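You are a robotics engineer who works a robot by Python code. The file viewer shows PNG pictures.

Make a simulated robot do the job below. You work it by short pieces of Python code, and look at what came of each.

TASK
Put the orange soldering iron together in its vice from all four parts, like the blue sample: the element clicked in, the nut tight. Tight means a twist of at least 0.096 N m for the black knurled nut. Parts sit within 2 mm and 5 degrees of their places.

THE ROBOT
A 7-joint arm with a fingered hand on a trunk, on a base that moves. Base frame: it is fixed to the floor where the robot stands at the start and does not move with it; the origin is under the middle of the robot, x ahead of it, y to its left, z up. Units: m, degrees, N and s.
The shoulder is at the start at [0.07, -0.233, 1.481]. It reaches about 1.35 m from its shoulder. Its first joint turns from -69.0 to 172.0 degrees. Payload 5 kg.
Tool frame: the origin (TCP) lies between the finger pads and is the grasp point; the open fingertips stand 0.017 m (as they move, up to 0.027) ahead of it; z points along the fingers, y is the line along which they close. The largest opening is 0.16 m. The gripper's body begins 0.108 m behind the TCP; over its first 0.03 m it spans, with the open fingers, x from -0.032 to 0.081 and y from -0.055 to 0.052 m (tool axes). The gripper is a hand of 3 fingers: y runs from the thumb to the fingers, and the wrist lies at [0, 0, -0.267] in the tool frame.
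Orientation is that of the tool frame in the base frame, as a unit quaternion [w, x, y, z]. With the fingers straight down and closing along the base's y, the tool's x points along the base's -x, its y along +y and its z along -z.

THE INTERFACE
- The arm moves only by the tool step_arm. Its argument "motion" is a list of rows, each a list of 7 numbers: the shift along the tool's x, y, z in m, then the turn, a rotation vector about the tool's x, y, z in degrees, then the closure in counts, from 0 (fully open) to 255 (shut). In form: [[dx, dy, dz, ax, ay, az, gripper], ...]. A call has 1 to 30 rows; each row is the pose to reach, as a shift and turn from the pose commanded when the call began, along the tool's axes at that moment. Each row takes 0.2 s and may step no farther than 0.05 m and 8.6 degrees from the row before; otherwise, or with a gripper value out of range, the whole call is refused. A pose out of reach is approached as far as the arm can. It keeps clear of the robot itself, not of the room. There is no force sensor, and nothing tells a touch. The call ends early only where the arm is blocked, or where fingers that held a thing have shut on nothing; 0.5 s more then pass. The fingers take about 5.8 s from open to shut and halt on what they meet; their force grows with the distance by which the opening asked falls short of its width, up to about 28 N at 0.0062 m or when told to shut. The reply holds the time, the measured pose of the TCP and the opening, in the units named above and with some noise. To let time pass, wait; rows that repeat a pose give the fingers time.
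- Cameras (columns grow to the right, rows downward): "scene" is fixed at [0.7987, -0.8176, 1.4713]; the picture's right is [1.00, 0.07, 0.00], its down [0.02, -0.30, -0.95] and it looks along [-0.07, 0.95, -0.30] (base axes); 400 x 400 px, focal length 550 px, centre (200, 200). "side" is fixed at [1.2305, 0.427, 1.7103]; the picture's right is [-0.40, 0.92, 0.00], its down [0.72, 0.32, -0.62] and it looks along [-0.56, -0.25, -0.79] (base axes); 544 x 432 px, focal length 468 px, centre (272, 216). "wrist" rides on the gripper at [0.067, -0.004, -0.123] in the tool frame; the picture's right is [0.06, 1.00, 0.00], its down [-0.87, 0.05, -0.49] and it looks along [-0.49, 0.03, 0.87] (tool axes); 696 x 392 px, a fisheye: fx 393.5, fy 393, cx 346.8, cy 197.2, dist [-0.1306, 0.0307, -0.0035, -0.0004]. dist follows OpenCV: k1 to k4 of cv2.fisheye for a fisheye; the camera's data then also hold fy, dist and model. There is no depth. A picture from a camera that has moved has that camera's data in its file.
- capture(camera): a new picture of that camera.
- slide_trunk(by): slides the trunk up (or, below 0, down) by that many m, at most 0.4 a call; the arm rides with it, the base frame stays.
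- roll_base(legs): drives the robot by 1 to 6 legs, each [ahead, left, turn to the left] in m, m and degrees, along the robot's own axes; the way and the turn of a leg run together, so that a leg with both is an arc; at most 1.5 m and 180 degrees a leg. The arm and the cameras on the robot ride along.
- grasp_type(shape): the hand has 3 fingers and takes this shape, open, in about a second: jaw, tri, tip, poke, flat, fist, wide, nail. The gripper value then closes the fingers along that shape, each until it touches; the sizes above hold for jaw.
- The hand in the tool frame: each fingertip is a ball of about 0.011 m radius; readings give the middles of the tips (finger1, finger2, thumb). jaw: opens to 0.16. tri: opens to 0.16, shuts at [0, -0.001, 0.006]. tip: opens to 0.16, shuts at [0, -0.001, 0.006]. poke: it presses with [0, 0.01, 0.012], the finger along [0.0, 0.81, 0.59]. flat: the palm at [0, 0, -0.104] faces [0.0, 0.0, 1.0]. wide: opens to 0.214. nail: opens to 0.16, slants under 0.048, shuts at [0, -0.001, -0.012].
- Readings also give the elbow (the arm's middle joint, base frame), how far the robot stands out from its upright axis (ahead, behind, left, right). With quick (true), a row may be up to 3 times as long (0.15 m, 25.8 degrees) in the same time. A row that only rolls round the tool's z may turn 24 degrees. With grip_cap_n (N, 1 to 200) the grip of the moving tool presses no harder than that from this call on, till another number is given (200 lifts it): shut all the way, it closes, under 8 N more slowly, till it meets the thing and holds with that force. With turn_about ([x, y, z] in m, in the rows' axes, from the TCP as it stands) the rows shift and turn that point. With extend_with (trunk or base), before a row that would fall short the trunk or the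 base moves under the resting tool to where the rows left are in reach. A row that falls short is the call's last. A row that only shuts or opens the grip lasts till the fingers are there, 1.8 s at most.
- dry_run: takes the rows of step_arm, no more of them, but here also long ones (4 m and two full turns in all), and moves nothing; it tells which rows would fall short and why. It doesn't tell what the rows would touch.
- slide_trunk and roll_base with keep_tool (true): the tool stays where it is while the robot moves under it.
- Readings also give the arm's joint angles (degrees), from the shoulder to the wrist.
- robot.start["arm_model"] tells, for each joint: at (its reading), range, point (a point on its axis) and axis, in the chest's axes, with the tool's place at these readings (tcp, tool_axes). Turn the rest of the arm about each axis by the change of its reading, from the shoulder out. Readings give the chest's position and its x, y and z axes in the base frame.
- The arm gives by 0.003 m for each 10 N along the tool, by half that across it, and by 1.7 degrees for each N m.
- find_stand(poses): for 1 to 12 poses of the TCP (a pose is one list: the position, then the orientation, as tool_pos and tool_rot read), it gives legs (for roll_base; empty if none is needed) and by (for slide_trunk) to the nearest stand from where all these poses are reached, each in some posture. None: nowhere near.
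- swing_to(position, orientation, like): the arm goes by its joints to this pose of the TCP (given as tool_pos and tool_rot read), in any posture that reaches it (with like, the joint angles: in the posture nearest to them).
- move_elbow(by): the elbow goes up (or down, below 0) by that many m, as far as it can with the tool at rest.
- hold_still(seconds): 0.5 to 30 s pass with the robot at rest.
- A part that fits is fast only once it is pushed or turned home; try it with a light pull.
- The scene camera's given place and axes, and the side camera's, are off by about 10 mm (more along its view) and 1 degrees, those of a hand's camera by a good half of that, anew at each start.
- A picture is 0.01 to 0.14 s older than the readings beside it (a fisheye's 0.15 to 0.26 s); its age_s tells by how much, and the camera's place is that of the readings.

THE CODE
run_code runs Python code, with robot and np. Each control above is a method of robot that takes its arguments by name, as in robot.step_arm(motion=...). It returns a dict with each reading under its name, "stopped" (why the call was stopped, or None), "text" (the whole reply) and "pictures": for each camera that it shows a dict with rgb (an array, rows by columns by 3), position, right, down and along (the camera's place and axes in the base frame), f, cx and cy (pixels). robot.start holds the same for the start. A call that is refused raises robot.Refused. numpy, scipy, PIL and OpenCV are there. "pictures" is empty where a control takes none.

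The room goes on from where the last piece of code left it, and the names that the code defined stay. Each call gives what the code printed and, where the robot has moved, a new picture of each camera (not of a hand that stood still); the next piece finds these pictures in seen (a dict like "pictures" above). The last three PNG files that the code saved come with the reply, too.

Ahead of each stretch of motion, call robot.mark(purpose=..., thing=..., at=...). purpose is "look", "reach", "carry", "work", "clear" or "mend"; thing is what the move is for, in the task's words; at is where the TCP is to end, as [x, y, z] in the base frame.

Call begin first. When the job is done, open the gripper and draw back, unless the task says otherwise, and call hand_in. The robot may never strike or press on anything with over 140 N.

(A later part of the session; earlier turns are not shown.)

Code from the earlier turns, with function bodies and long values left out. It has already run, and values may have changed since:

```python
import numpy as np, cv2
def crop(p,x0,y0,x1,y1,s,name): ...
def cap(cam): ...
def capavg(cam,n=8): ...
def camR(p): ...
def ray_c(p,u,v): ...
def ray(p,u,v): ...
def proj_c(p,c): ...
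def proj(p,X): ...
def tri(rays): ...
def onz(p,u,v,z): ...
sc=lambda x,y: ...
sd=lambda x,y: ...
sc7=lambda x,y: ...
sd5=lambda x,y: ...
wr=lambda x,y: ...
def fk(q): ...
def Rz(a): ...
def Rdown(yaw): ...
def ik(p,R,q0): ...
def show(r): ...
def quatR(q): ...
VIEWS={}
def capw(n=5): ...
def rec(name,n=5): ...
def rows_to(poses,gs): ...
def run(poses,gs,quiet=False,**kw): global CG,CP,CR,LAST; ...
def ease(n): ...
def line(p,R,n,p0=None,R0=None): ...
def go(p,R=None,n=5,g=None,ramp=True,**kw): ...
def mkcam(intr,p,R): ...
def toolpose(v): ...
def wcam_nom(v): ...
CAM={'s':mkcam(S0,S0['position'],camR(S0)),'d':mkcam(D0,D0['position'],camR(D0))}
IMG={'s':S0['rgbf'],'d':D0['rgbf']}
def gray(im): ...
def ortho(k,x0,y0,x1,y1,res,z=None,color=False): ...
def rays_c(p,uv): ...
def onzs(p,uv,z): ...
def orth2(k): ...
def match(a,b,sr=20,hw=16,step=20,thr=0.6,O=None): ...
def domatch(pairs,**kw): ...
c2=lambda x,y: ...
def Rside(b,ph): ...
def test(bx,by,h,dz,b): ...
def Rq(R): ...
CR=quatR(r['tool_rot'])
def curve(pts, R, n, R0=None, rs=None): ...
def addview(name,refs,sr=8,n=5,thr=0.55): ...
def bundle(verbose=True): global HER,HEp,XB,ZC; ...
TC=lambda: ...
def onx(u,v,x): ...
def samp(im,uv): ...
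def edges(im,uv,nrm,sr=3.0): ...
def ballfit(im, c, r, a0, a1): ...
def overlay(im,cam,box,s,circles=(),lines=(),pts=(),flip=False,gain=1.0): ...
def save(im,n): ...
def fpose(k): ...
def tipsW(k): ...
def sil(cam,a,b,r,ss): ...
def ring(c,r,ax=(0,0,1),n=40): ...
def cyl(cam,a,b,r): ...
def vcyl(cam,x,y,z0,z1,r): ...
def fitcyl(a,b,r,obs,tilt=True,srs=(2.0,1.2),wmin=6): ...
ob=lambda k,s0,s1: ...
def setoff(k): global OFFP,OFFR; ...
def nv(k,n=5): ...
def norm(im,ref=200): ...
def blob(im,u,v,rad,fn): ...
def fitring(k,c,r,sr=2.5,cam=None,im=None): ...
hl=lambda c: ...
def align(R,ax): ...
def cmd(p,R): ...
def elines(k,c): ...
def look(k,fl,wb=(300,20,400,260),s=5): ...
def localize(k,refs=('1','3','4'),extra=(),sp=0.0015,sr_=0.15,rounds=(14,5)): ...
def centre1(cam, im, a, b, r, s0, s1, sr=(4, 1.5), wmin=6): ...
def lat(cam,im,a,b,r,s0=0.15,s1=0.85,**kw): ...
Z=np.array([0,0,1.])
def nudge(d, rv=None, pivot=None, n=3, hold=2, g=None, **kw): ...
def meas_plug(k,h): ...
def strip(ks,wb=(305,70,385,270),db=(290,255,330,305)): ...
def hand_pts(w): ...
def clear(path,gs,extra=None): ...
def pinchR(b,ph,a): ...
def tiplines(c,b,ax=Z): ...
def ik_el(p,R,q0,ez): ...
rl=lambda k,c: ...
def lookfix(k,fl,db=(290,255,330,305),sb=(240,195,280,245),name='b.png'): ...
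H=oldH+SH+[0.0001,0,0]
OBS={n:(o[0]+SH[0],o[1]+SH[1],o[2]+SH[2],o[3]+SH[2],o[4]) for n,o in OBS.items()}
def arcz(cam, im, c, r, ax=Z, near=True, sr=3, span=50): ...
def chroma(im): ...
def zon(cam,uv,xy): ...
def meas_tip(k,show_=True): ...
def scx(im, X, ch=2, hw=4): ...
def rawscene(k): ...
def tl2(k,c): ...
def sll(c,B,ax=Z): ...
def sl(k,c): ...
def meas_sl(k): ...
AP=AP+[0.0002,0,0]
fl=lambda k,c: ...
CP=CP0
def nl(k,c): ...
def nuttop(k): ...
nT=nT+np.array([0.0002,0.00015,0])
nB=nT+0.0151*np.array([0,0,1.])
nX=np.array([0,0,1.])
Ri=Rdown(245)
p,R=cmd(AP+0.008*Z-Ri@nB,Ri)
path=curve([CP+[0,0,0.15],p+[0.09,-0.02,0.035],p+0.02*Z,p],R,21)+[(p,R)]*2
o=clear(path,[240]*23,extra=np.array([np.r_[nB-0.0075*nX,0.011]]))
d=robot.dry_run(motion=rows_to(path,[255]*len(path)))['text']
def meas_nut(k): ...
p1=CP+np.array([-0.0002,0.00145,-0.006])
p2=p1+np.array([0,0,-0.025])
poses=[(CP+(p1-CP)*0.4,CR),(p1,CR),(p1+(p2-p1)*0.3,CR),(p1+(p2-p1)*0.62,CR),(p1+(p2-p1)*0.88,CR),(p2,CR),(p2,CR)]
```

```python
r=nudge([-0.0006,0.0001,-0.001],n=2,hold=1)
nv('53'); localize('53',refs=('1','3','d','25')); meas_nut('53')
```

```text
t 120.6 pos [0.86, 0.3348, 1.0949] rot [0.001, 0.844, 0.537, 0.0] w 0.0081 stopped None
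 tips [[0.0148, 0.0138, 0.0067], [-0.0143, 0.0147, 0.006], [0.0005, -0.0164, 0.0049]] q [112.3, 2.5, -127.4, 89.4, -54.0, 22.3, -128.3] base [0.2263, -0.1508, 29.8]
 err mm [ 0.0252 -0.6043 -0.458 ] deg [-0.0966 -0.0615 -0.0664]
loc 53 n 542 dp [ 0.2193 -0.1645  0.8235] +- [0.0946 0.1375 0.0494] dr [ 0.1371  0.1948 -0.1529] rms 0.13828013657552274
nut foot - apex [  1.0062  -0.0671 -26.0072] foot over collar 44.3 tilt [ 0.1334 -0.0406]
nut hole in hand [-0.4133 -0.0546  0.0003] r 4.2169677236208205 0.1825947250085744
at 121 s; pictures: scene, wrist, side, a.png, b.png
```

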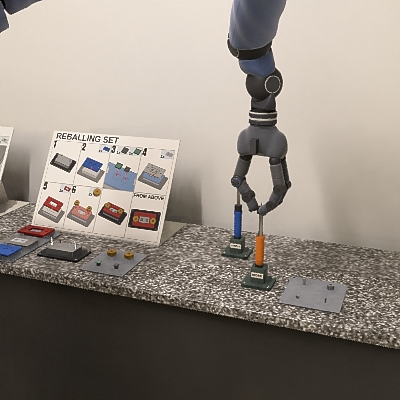

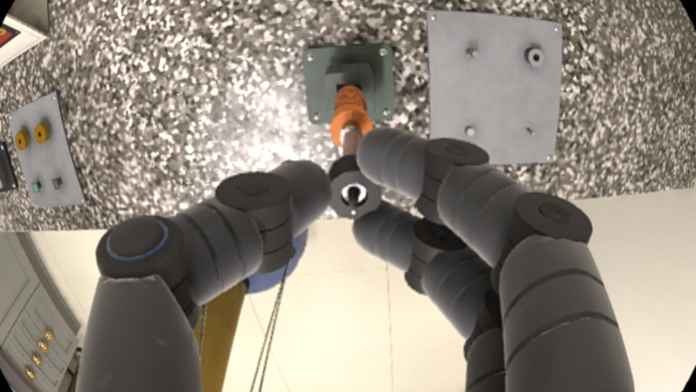

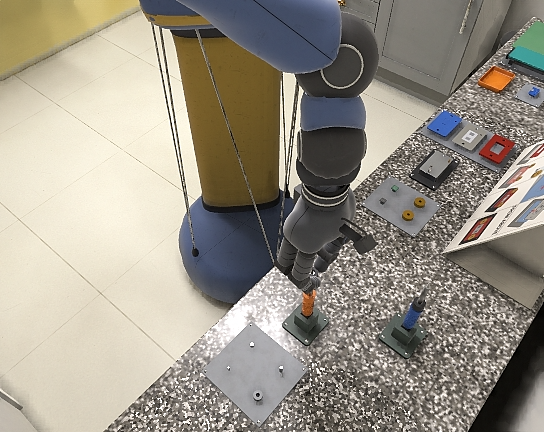

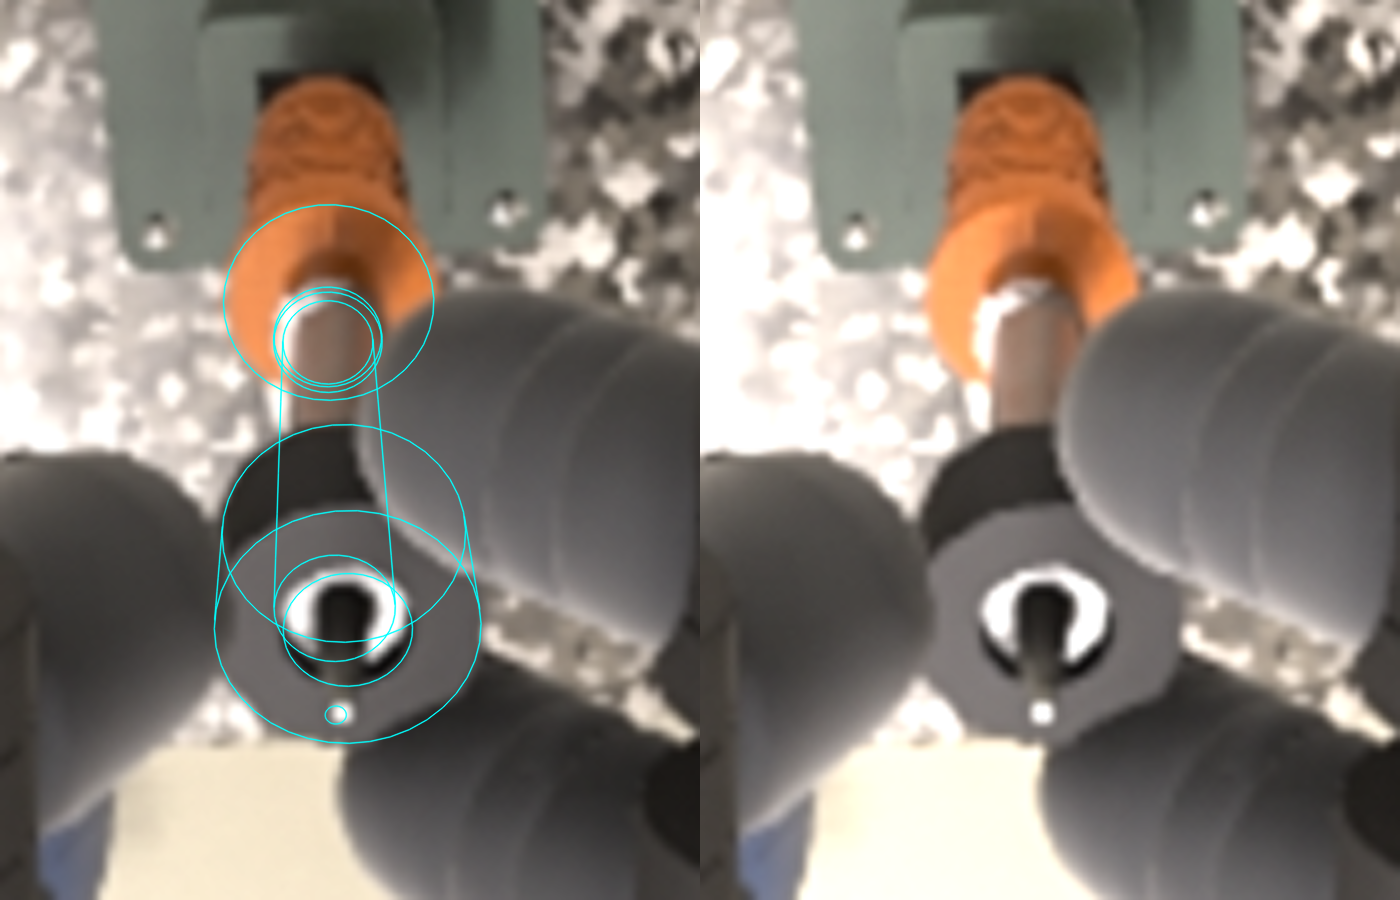

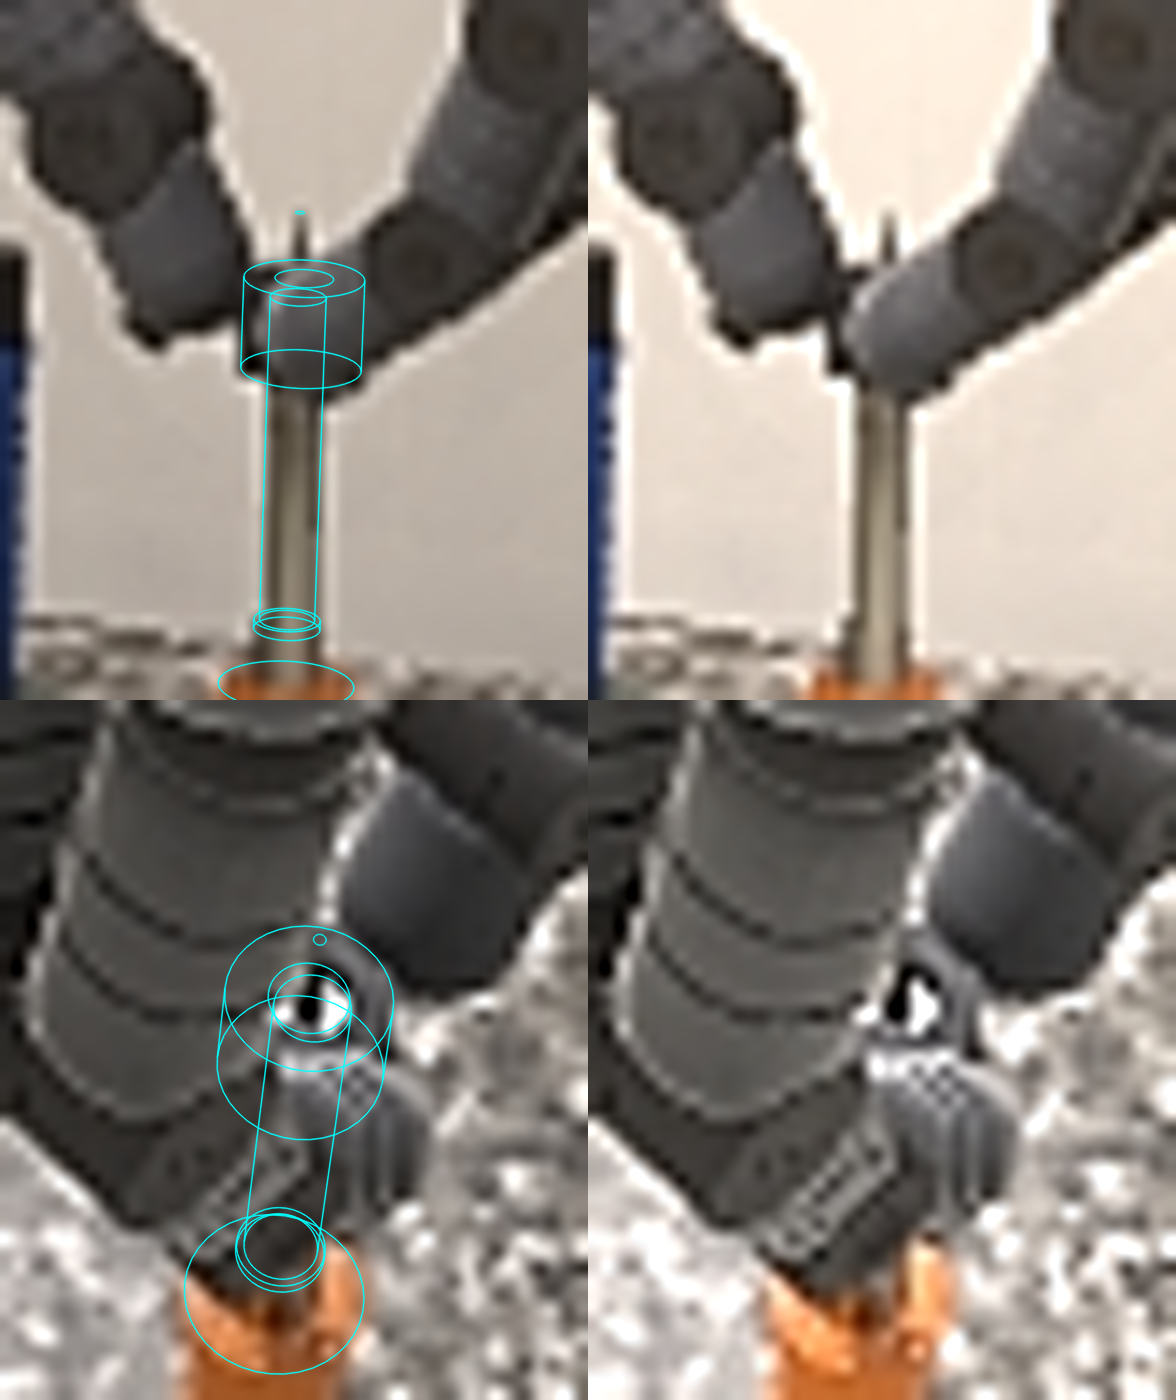

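```python
p0=CP.copy(); ds=[[-0.00025,0,-0.001],[-0.0003,0,-0.003],[-0.0003,0,-0.0055],[-0.0003,0,-0.008],[-0.0003,0,-0.008]]
r=run([(p0+np.array(d),CR) for d in ds],[255]*len(ds))
nv('54'); localize('54',refs=('1','3','d','25')); meas_nut('54')
```

```text
t 121.9 pos [0.8602, 0.3352, 1.0855] rot [0.001, 0.844, 0.537, 0.0] w 0.0081 stopped None
 tips [[0.0148, 0.0138, 0.0067], [-0.0143, 0.0147, 0.006], [0.0005, -0.0164, 0.0049]] q [111.6, 2.4, -127.6, 89.2, -53.7, 21.8, -128.3] base [0.2263, -0.1508, 29.8]
 err mm [ 0.5252 -0.2043 -1.858 ] deg [-0.0966 -0.0615 -0.0664]
loc 54 n 539 dp [ 0.1767 -0.0563  1.6199] +- [0.0899 0.1284 0.0482] dr [ 0.1313  0.1916 -0.1504] rms 0.1364082839541503
nut foot - apex [  1.1648   0.4393 -34.6103] foot over collar 35.7 tilt [ 0.1302 -0.0347]
nut hole in hand [ 0.0538 -0.0479  0.0001] r 4.684481246247618 0.2205091674389114
at 122 s; pictures: scene, wrist, side, a.png, b.png
```

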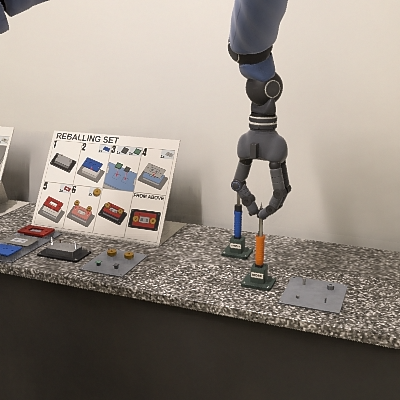

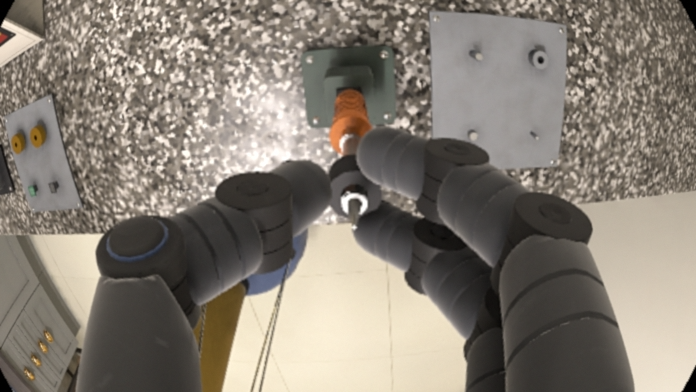

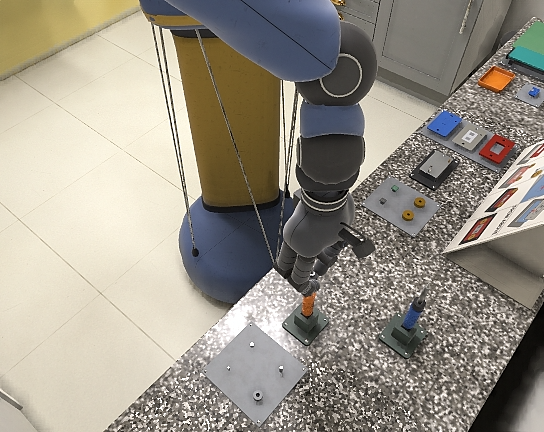

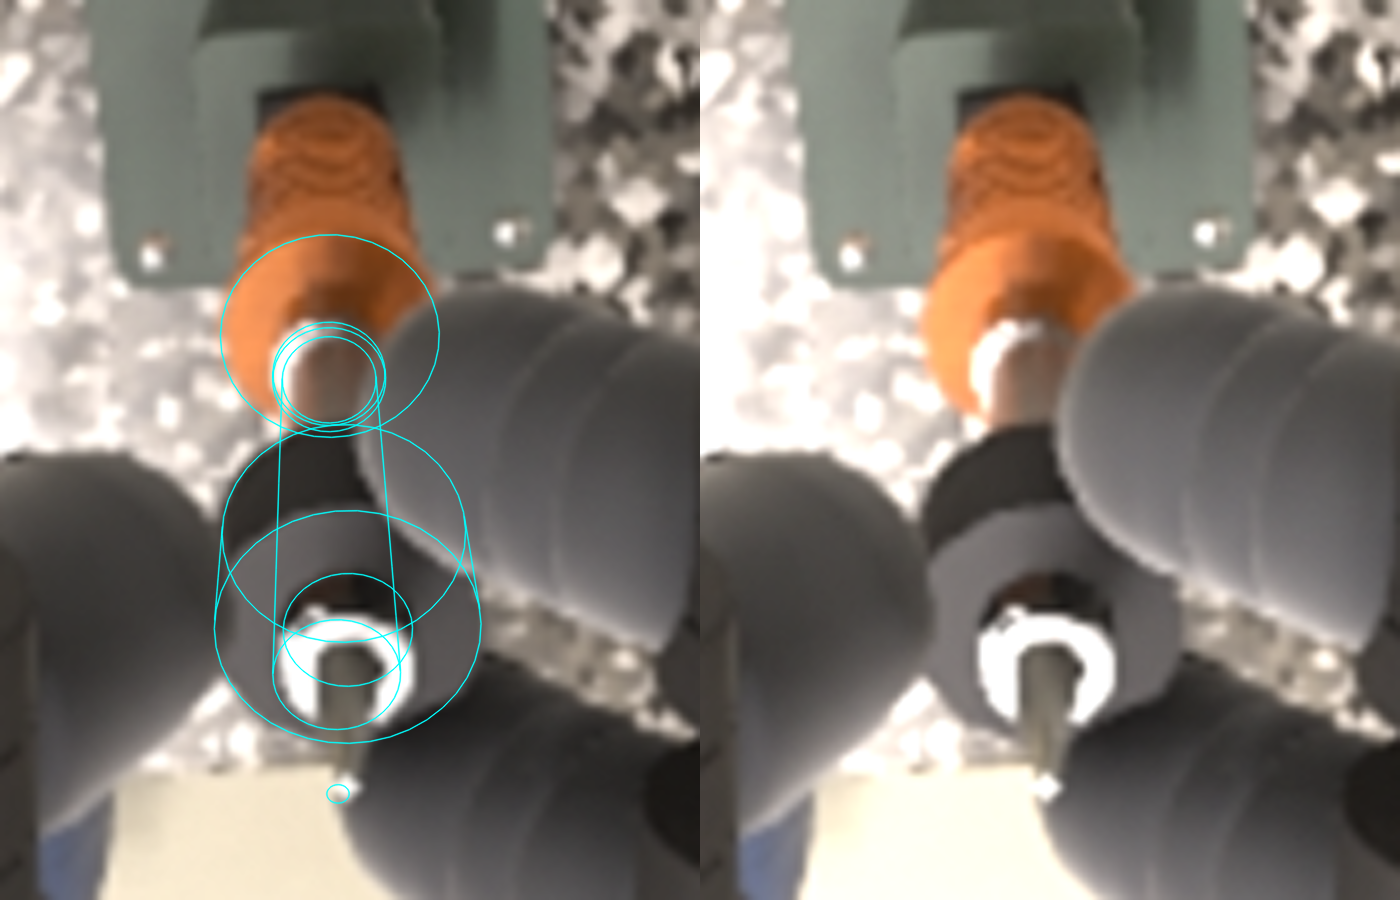

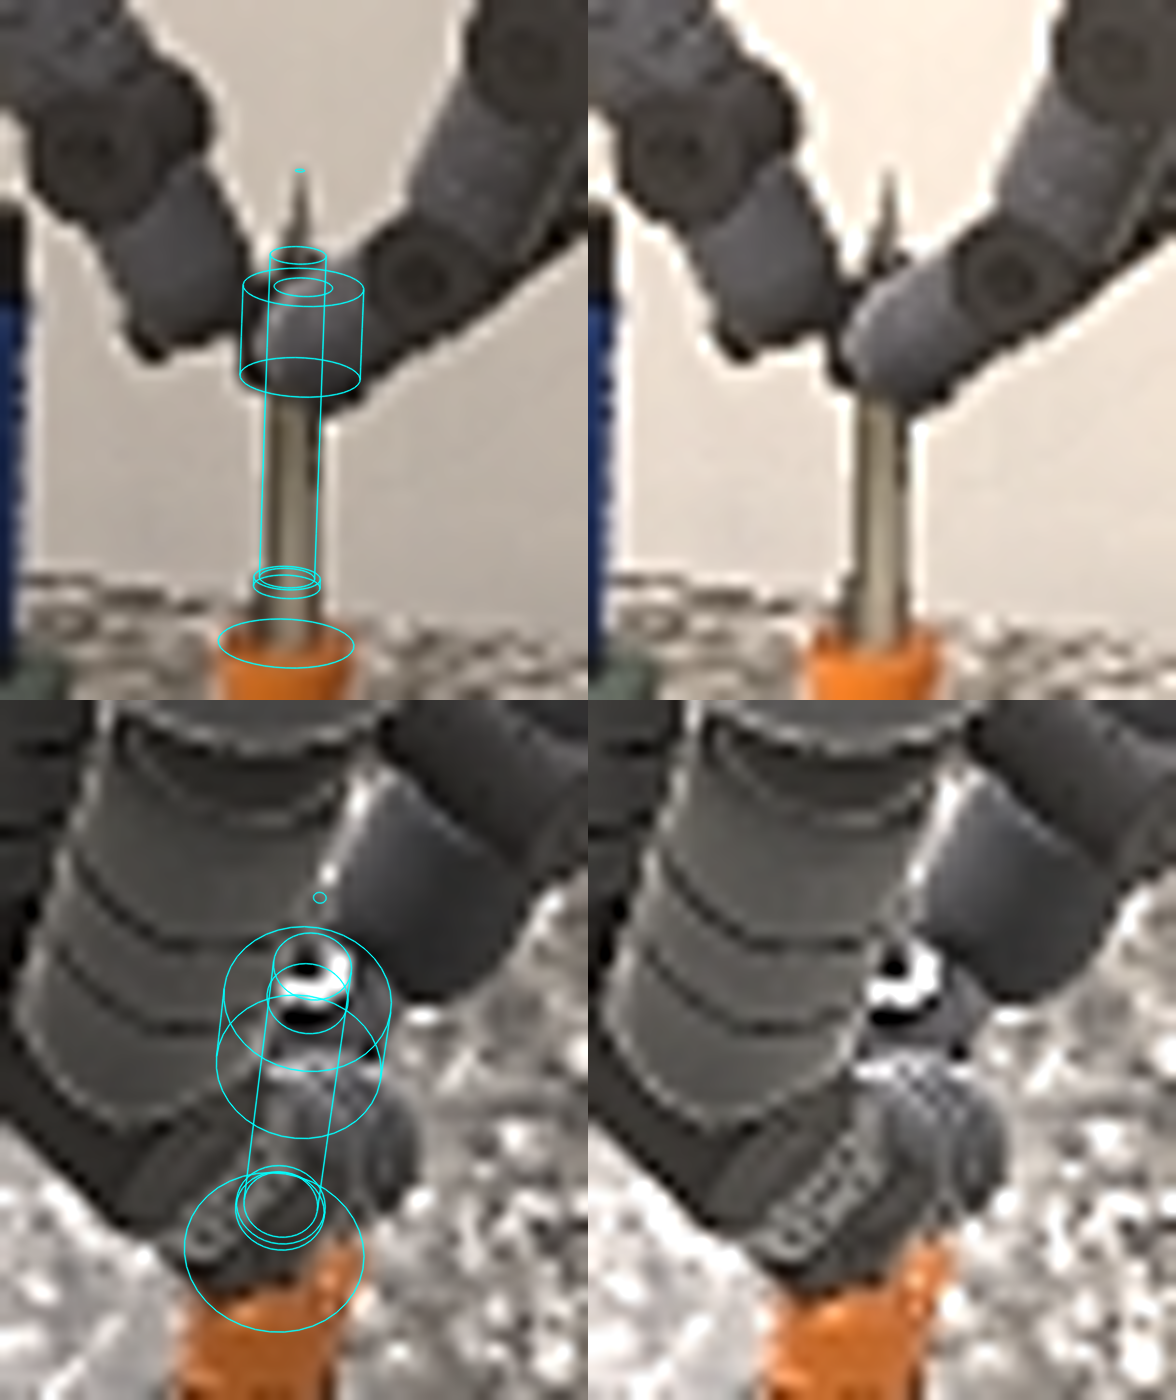

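```python
p0=CP.copy(); zs=[-0.003,-0.009,-0.016,-0.023,-0.029,-0.033,-0.0355,-0.037,-0.038,-0.038]
r=run([(p0+np.array([-0.0003*z/-0.038,0,z]),CR) for z in zs],[255]*len(zs))
nv('55'); localize('55',refs=('1','3','d','25')); meas_nut('55')
```

```text
t 124.0 pos [0.8592, 0.3358, 1.05] rot [0.001, 0.844, 0.537, 0.0] w 0.0081 stopped None
 tips [[0.0148, 0.0138, 0.0067], [-0.0143, 0.0147, 0.006], [0.0005, -0.0164, 0.0049]] q [108.9, 1.8, -128.6, 88.2, -52.6, 19.8, -128.5] base [0.2263, -0.1508, 29.8]
 err mm [-0.1748  0.3957  0.642 ] deg [-0.0966 -0.0615 -0.0664]
loc 55 n 445 dp [ 0.2554 -0.235  -0.1386] +- [0.0781 0.1031 0.0447] dr [ 0.1439  0.1643 -0.1609] rms 0.1349057960161703
nut foot - apex [  0.252    0.8641 -71.8676] foot over collar -1.5 tilt [ 0.1029 -0.0473]
nut hole in hand [ 0.156  -0.0071  0.    ] r 4.7150047902722525 0.17210651032225435
at 124 s; pictures: scene, wrist, side, a.png, b.png
```

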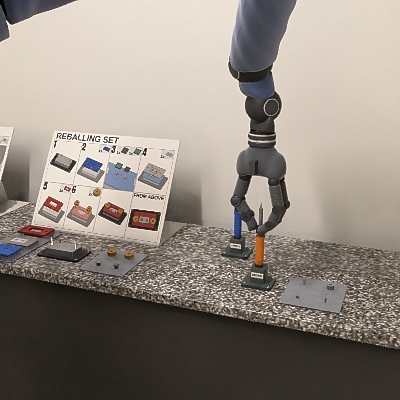

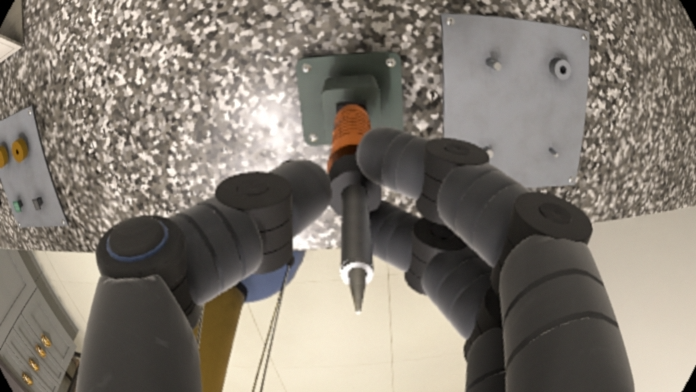

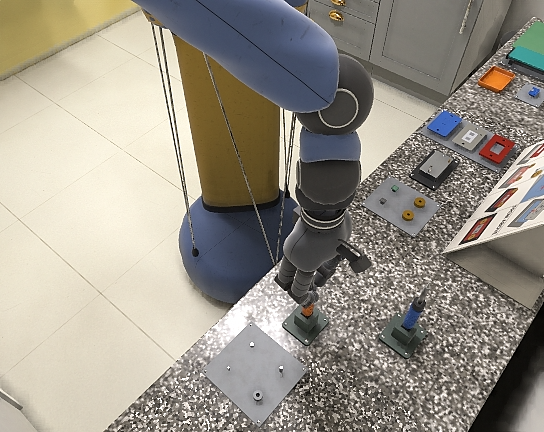

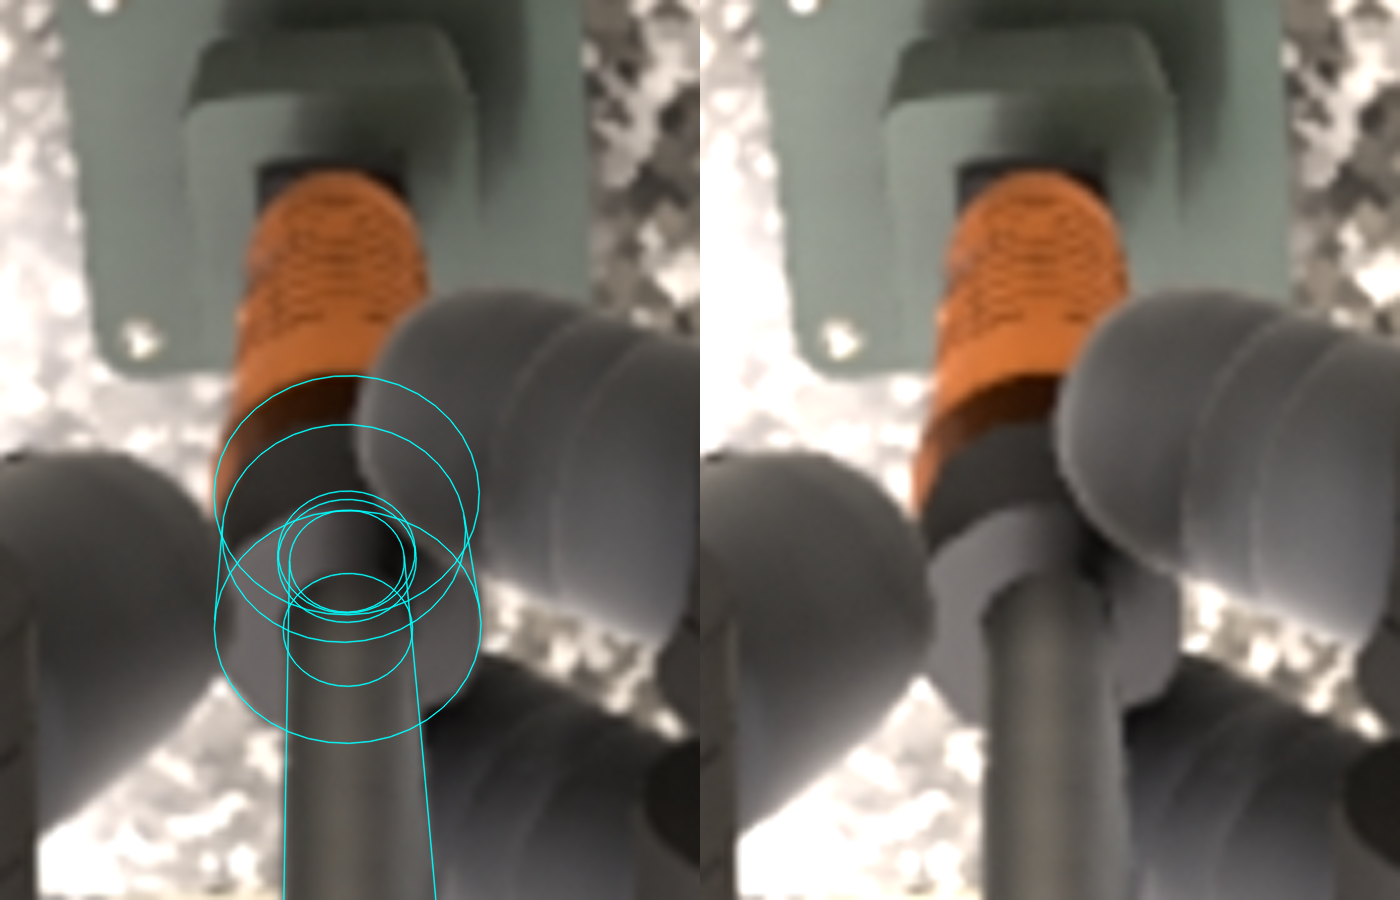

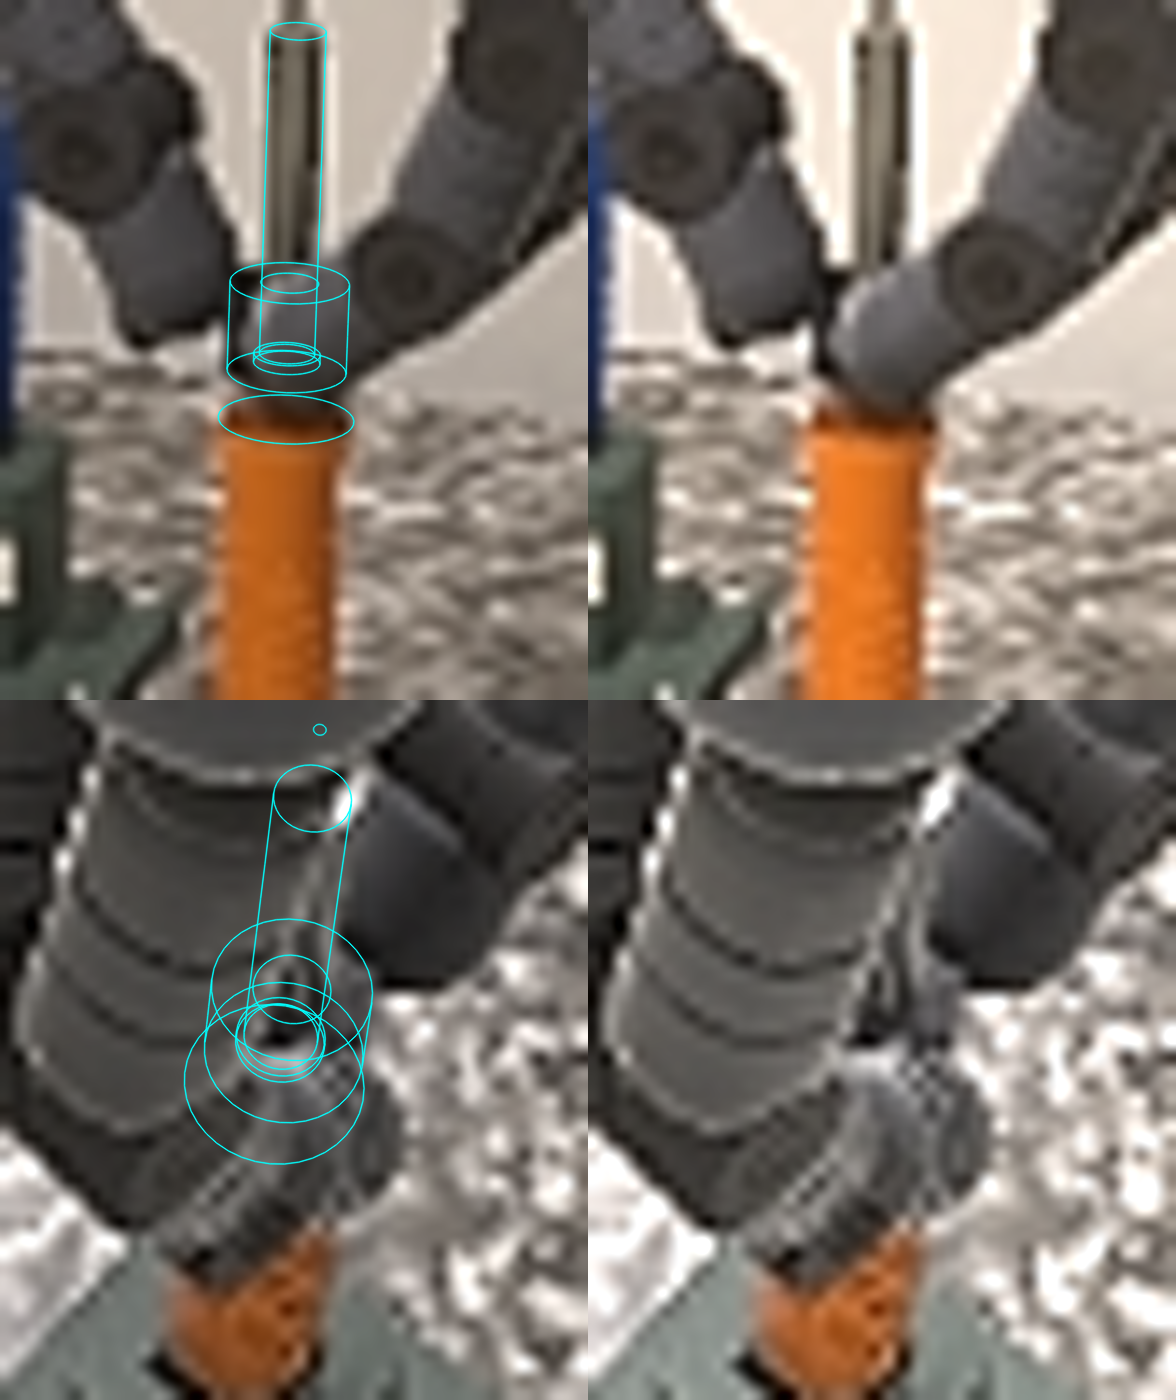

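```python
r=nudge([0,-0.0001,-0.003],n=3,hold=1)
nv('56'); localize('56',refs=('1','3','d','25')); meas_nut('56')
```

```text
t 124.9 pos [0.8588, 0.3353, 1.0481] rot [0.001, 0.844, 0.537, 0.0] w 0.0084 stopped None
 tips [[0.0148, 0.0138, 0.0067], [-0.0143, 0.0147, 0.006], [0.0005, -0.0164, 0.0049]] q [108.7, 1.8, -128.7, 88.2, -52.5, 19.6, -128.5] base [0.2263, -0.1508, 29.8]
 err mm [-0.5748 -0.0043  1.742 ] deg [-0.0966 -0.0615 -0.0664]
loc 56 n 437 dp [ 0.8408 -0.1479 -1.2989] +- [0.0775 0.1019 0.0447] dr [ 0.1481  0.1551 -0.158 ] rms 0.13624180215473172
nut foot - apex [  0.4405   0.4528 -74.9275] foot over collar -4.6 tilt [ 0.0936 -0.0515]
nut hole in hand [-0.1257 -0.0435  0.0001] r 4.880032393478056 0.17535896699682002
at 125 s; pictures: scene, wrist, side, a.png, b.png
```

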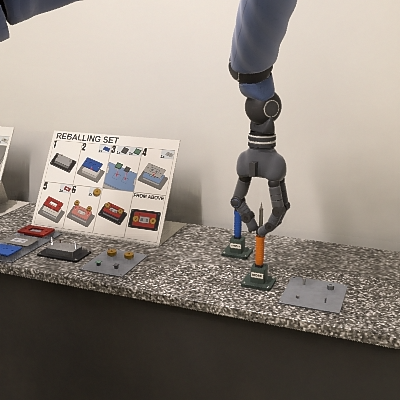

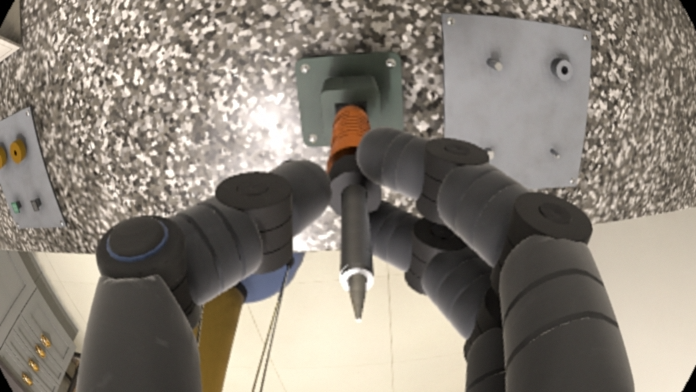

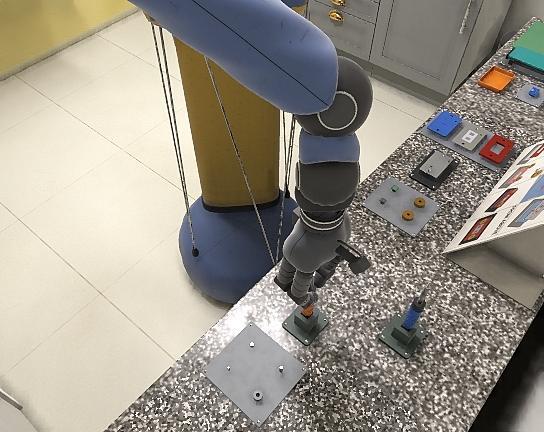

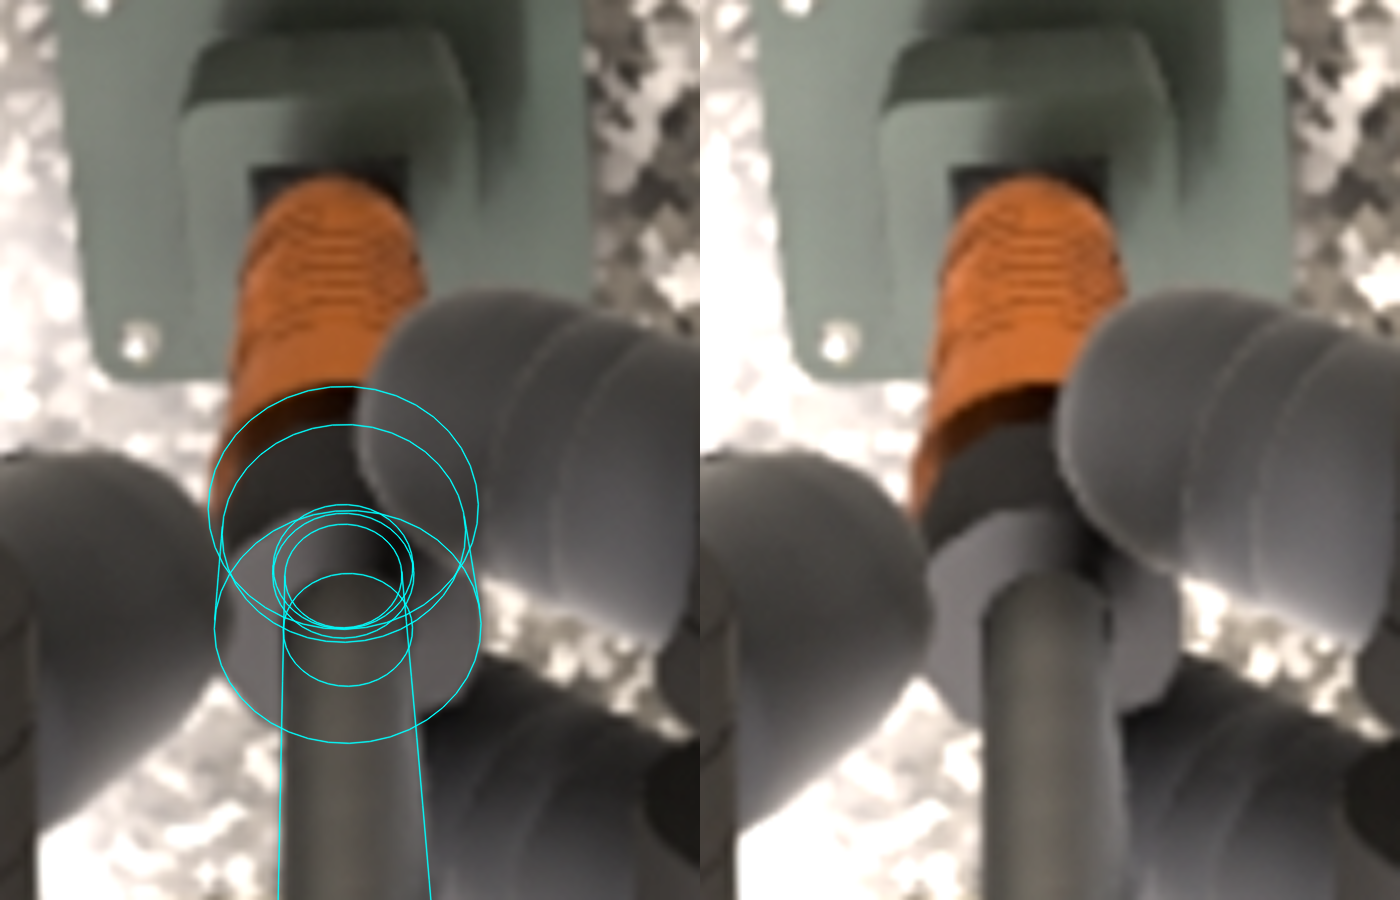

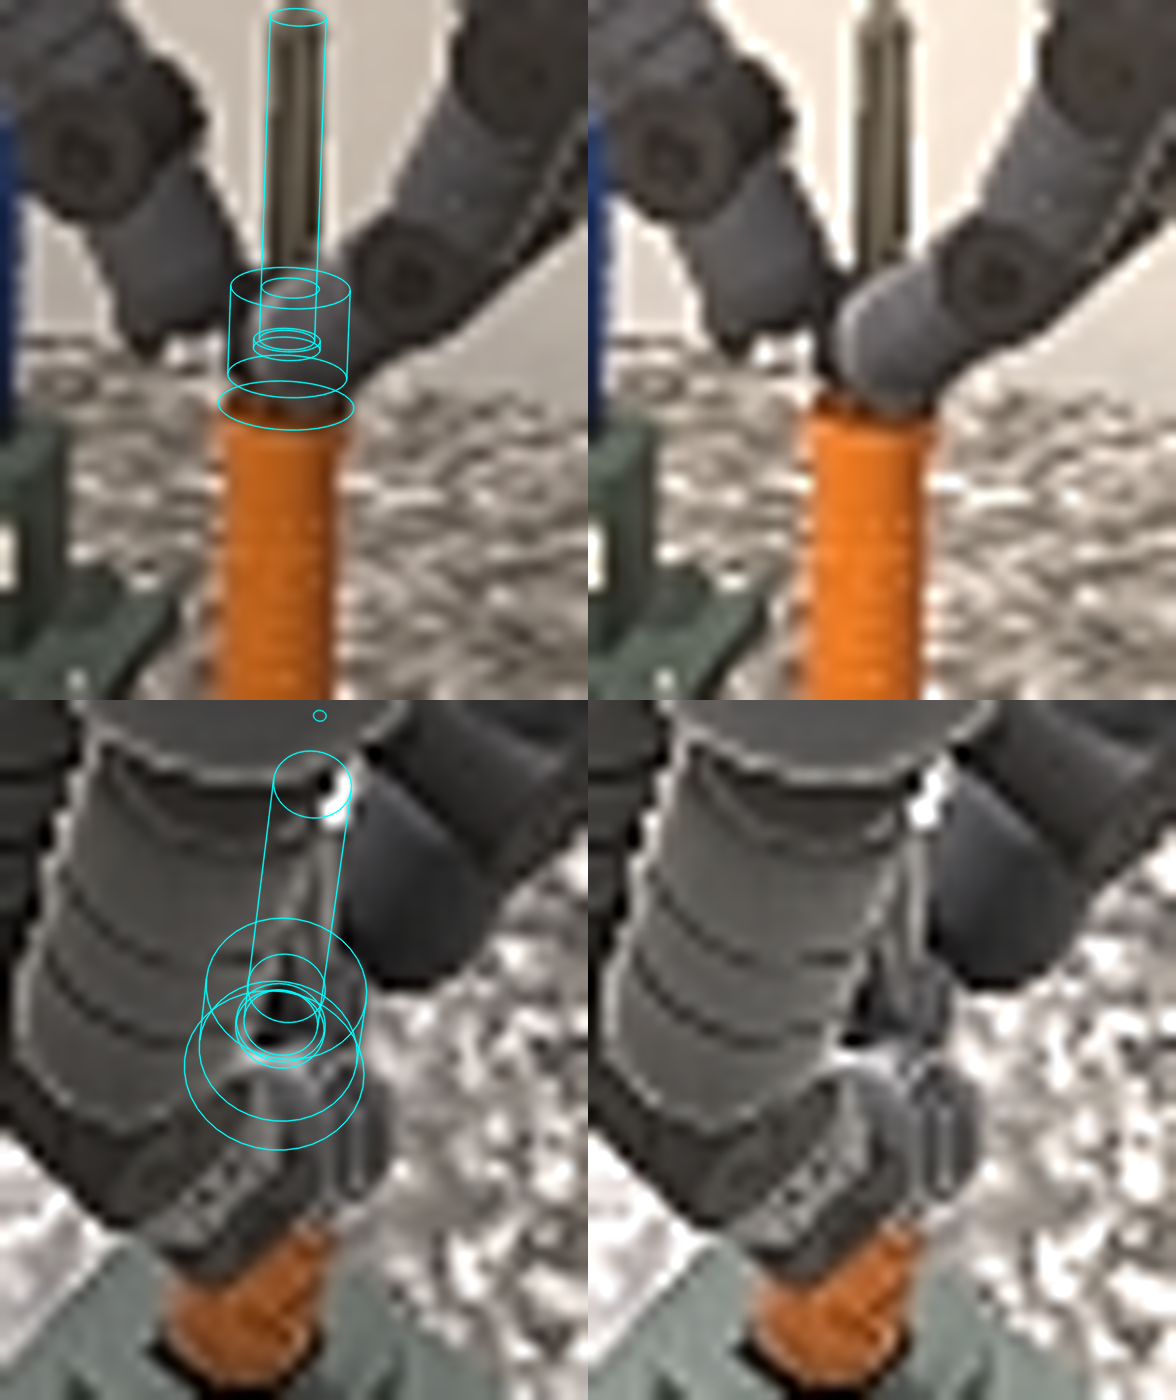

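```python
r=nudge([0,0,-0.0025],n=3,hold=1)
nv('57'); localize('57',refs=('1','3','d','25')); meas_nut('57')
```

```text
t 126.1 pos [0.8591, 0.336, 1.0455] rot [0.002, 0.844, 0.537, 0.0] w 0.0098 stopped None
 tips [[0.0148, 0.0138, 0.0067], [-0.0143, 0.0147, 0.006], [0.0008, -0.0148, 0.0039]] q [108.6, 1.6, -128.7, 88.0, -52.5, 19.5, -128.5] base [0.2263, -0.1508, 29.8]
 err mm [-0.2748  0.6957  1.642 ] deg [-0.1932 -0.1231 -0.0664]
loc 57 n 433 dp [ 0.1487 -1.0663 -0.0655] +- [0.0771 0.1018 0.0448] dr [ 0.2533  0.1562 -0.1693] rms 0.13675197771905143
nut foot - apex [  0.0676   0.2363 -76.2907] foot over collar -5.9 tilt [ 0.0334 -0.0598]
nut hole in hand [-0.7833  0.5668 -0.0011] r 4.804408355782835 0.21105800770450467
at 126 s; pictures: scene, wrist, side, a.png, b.png
```

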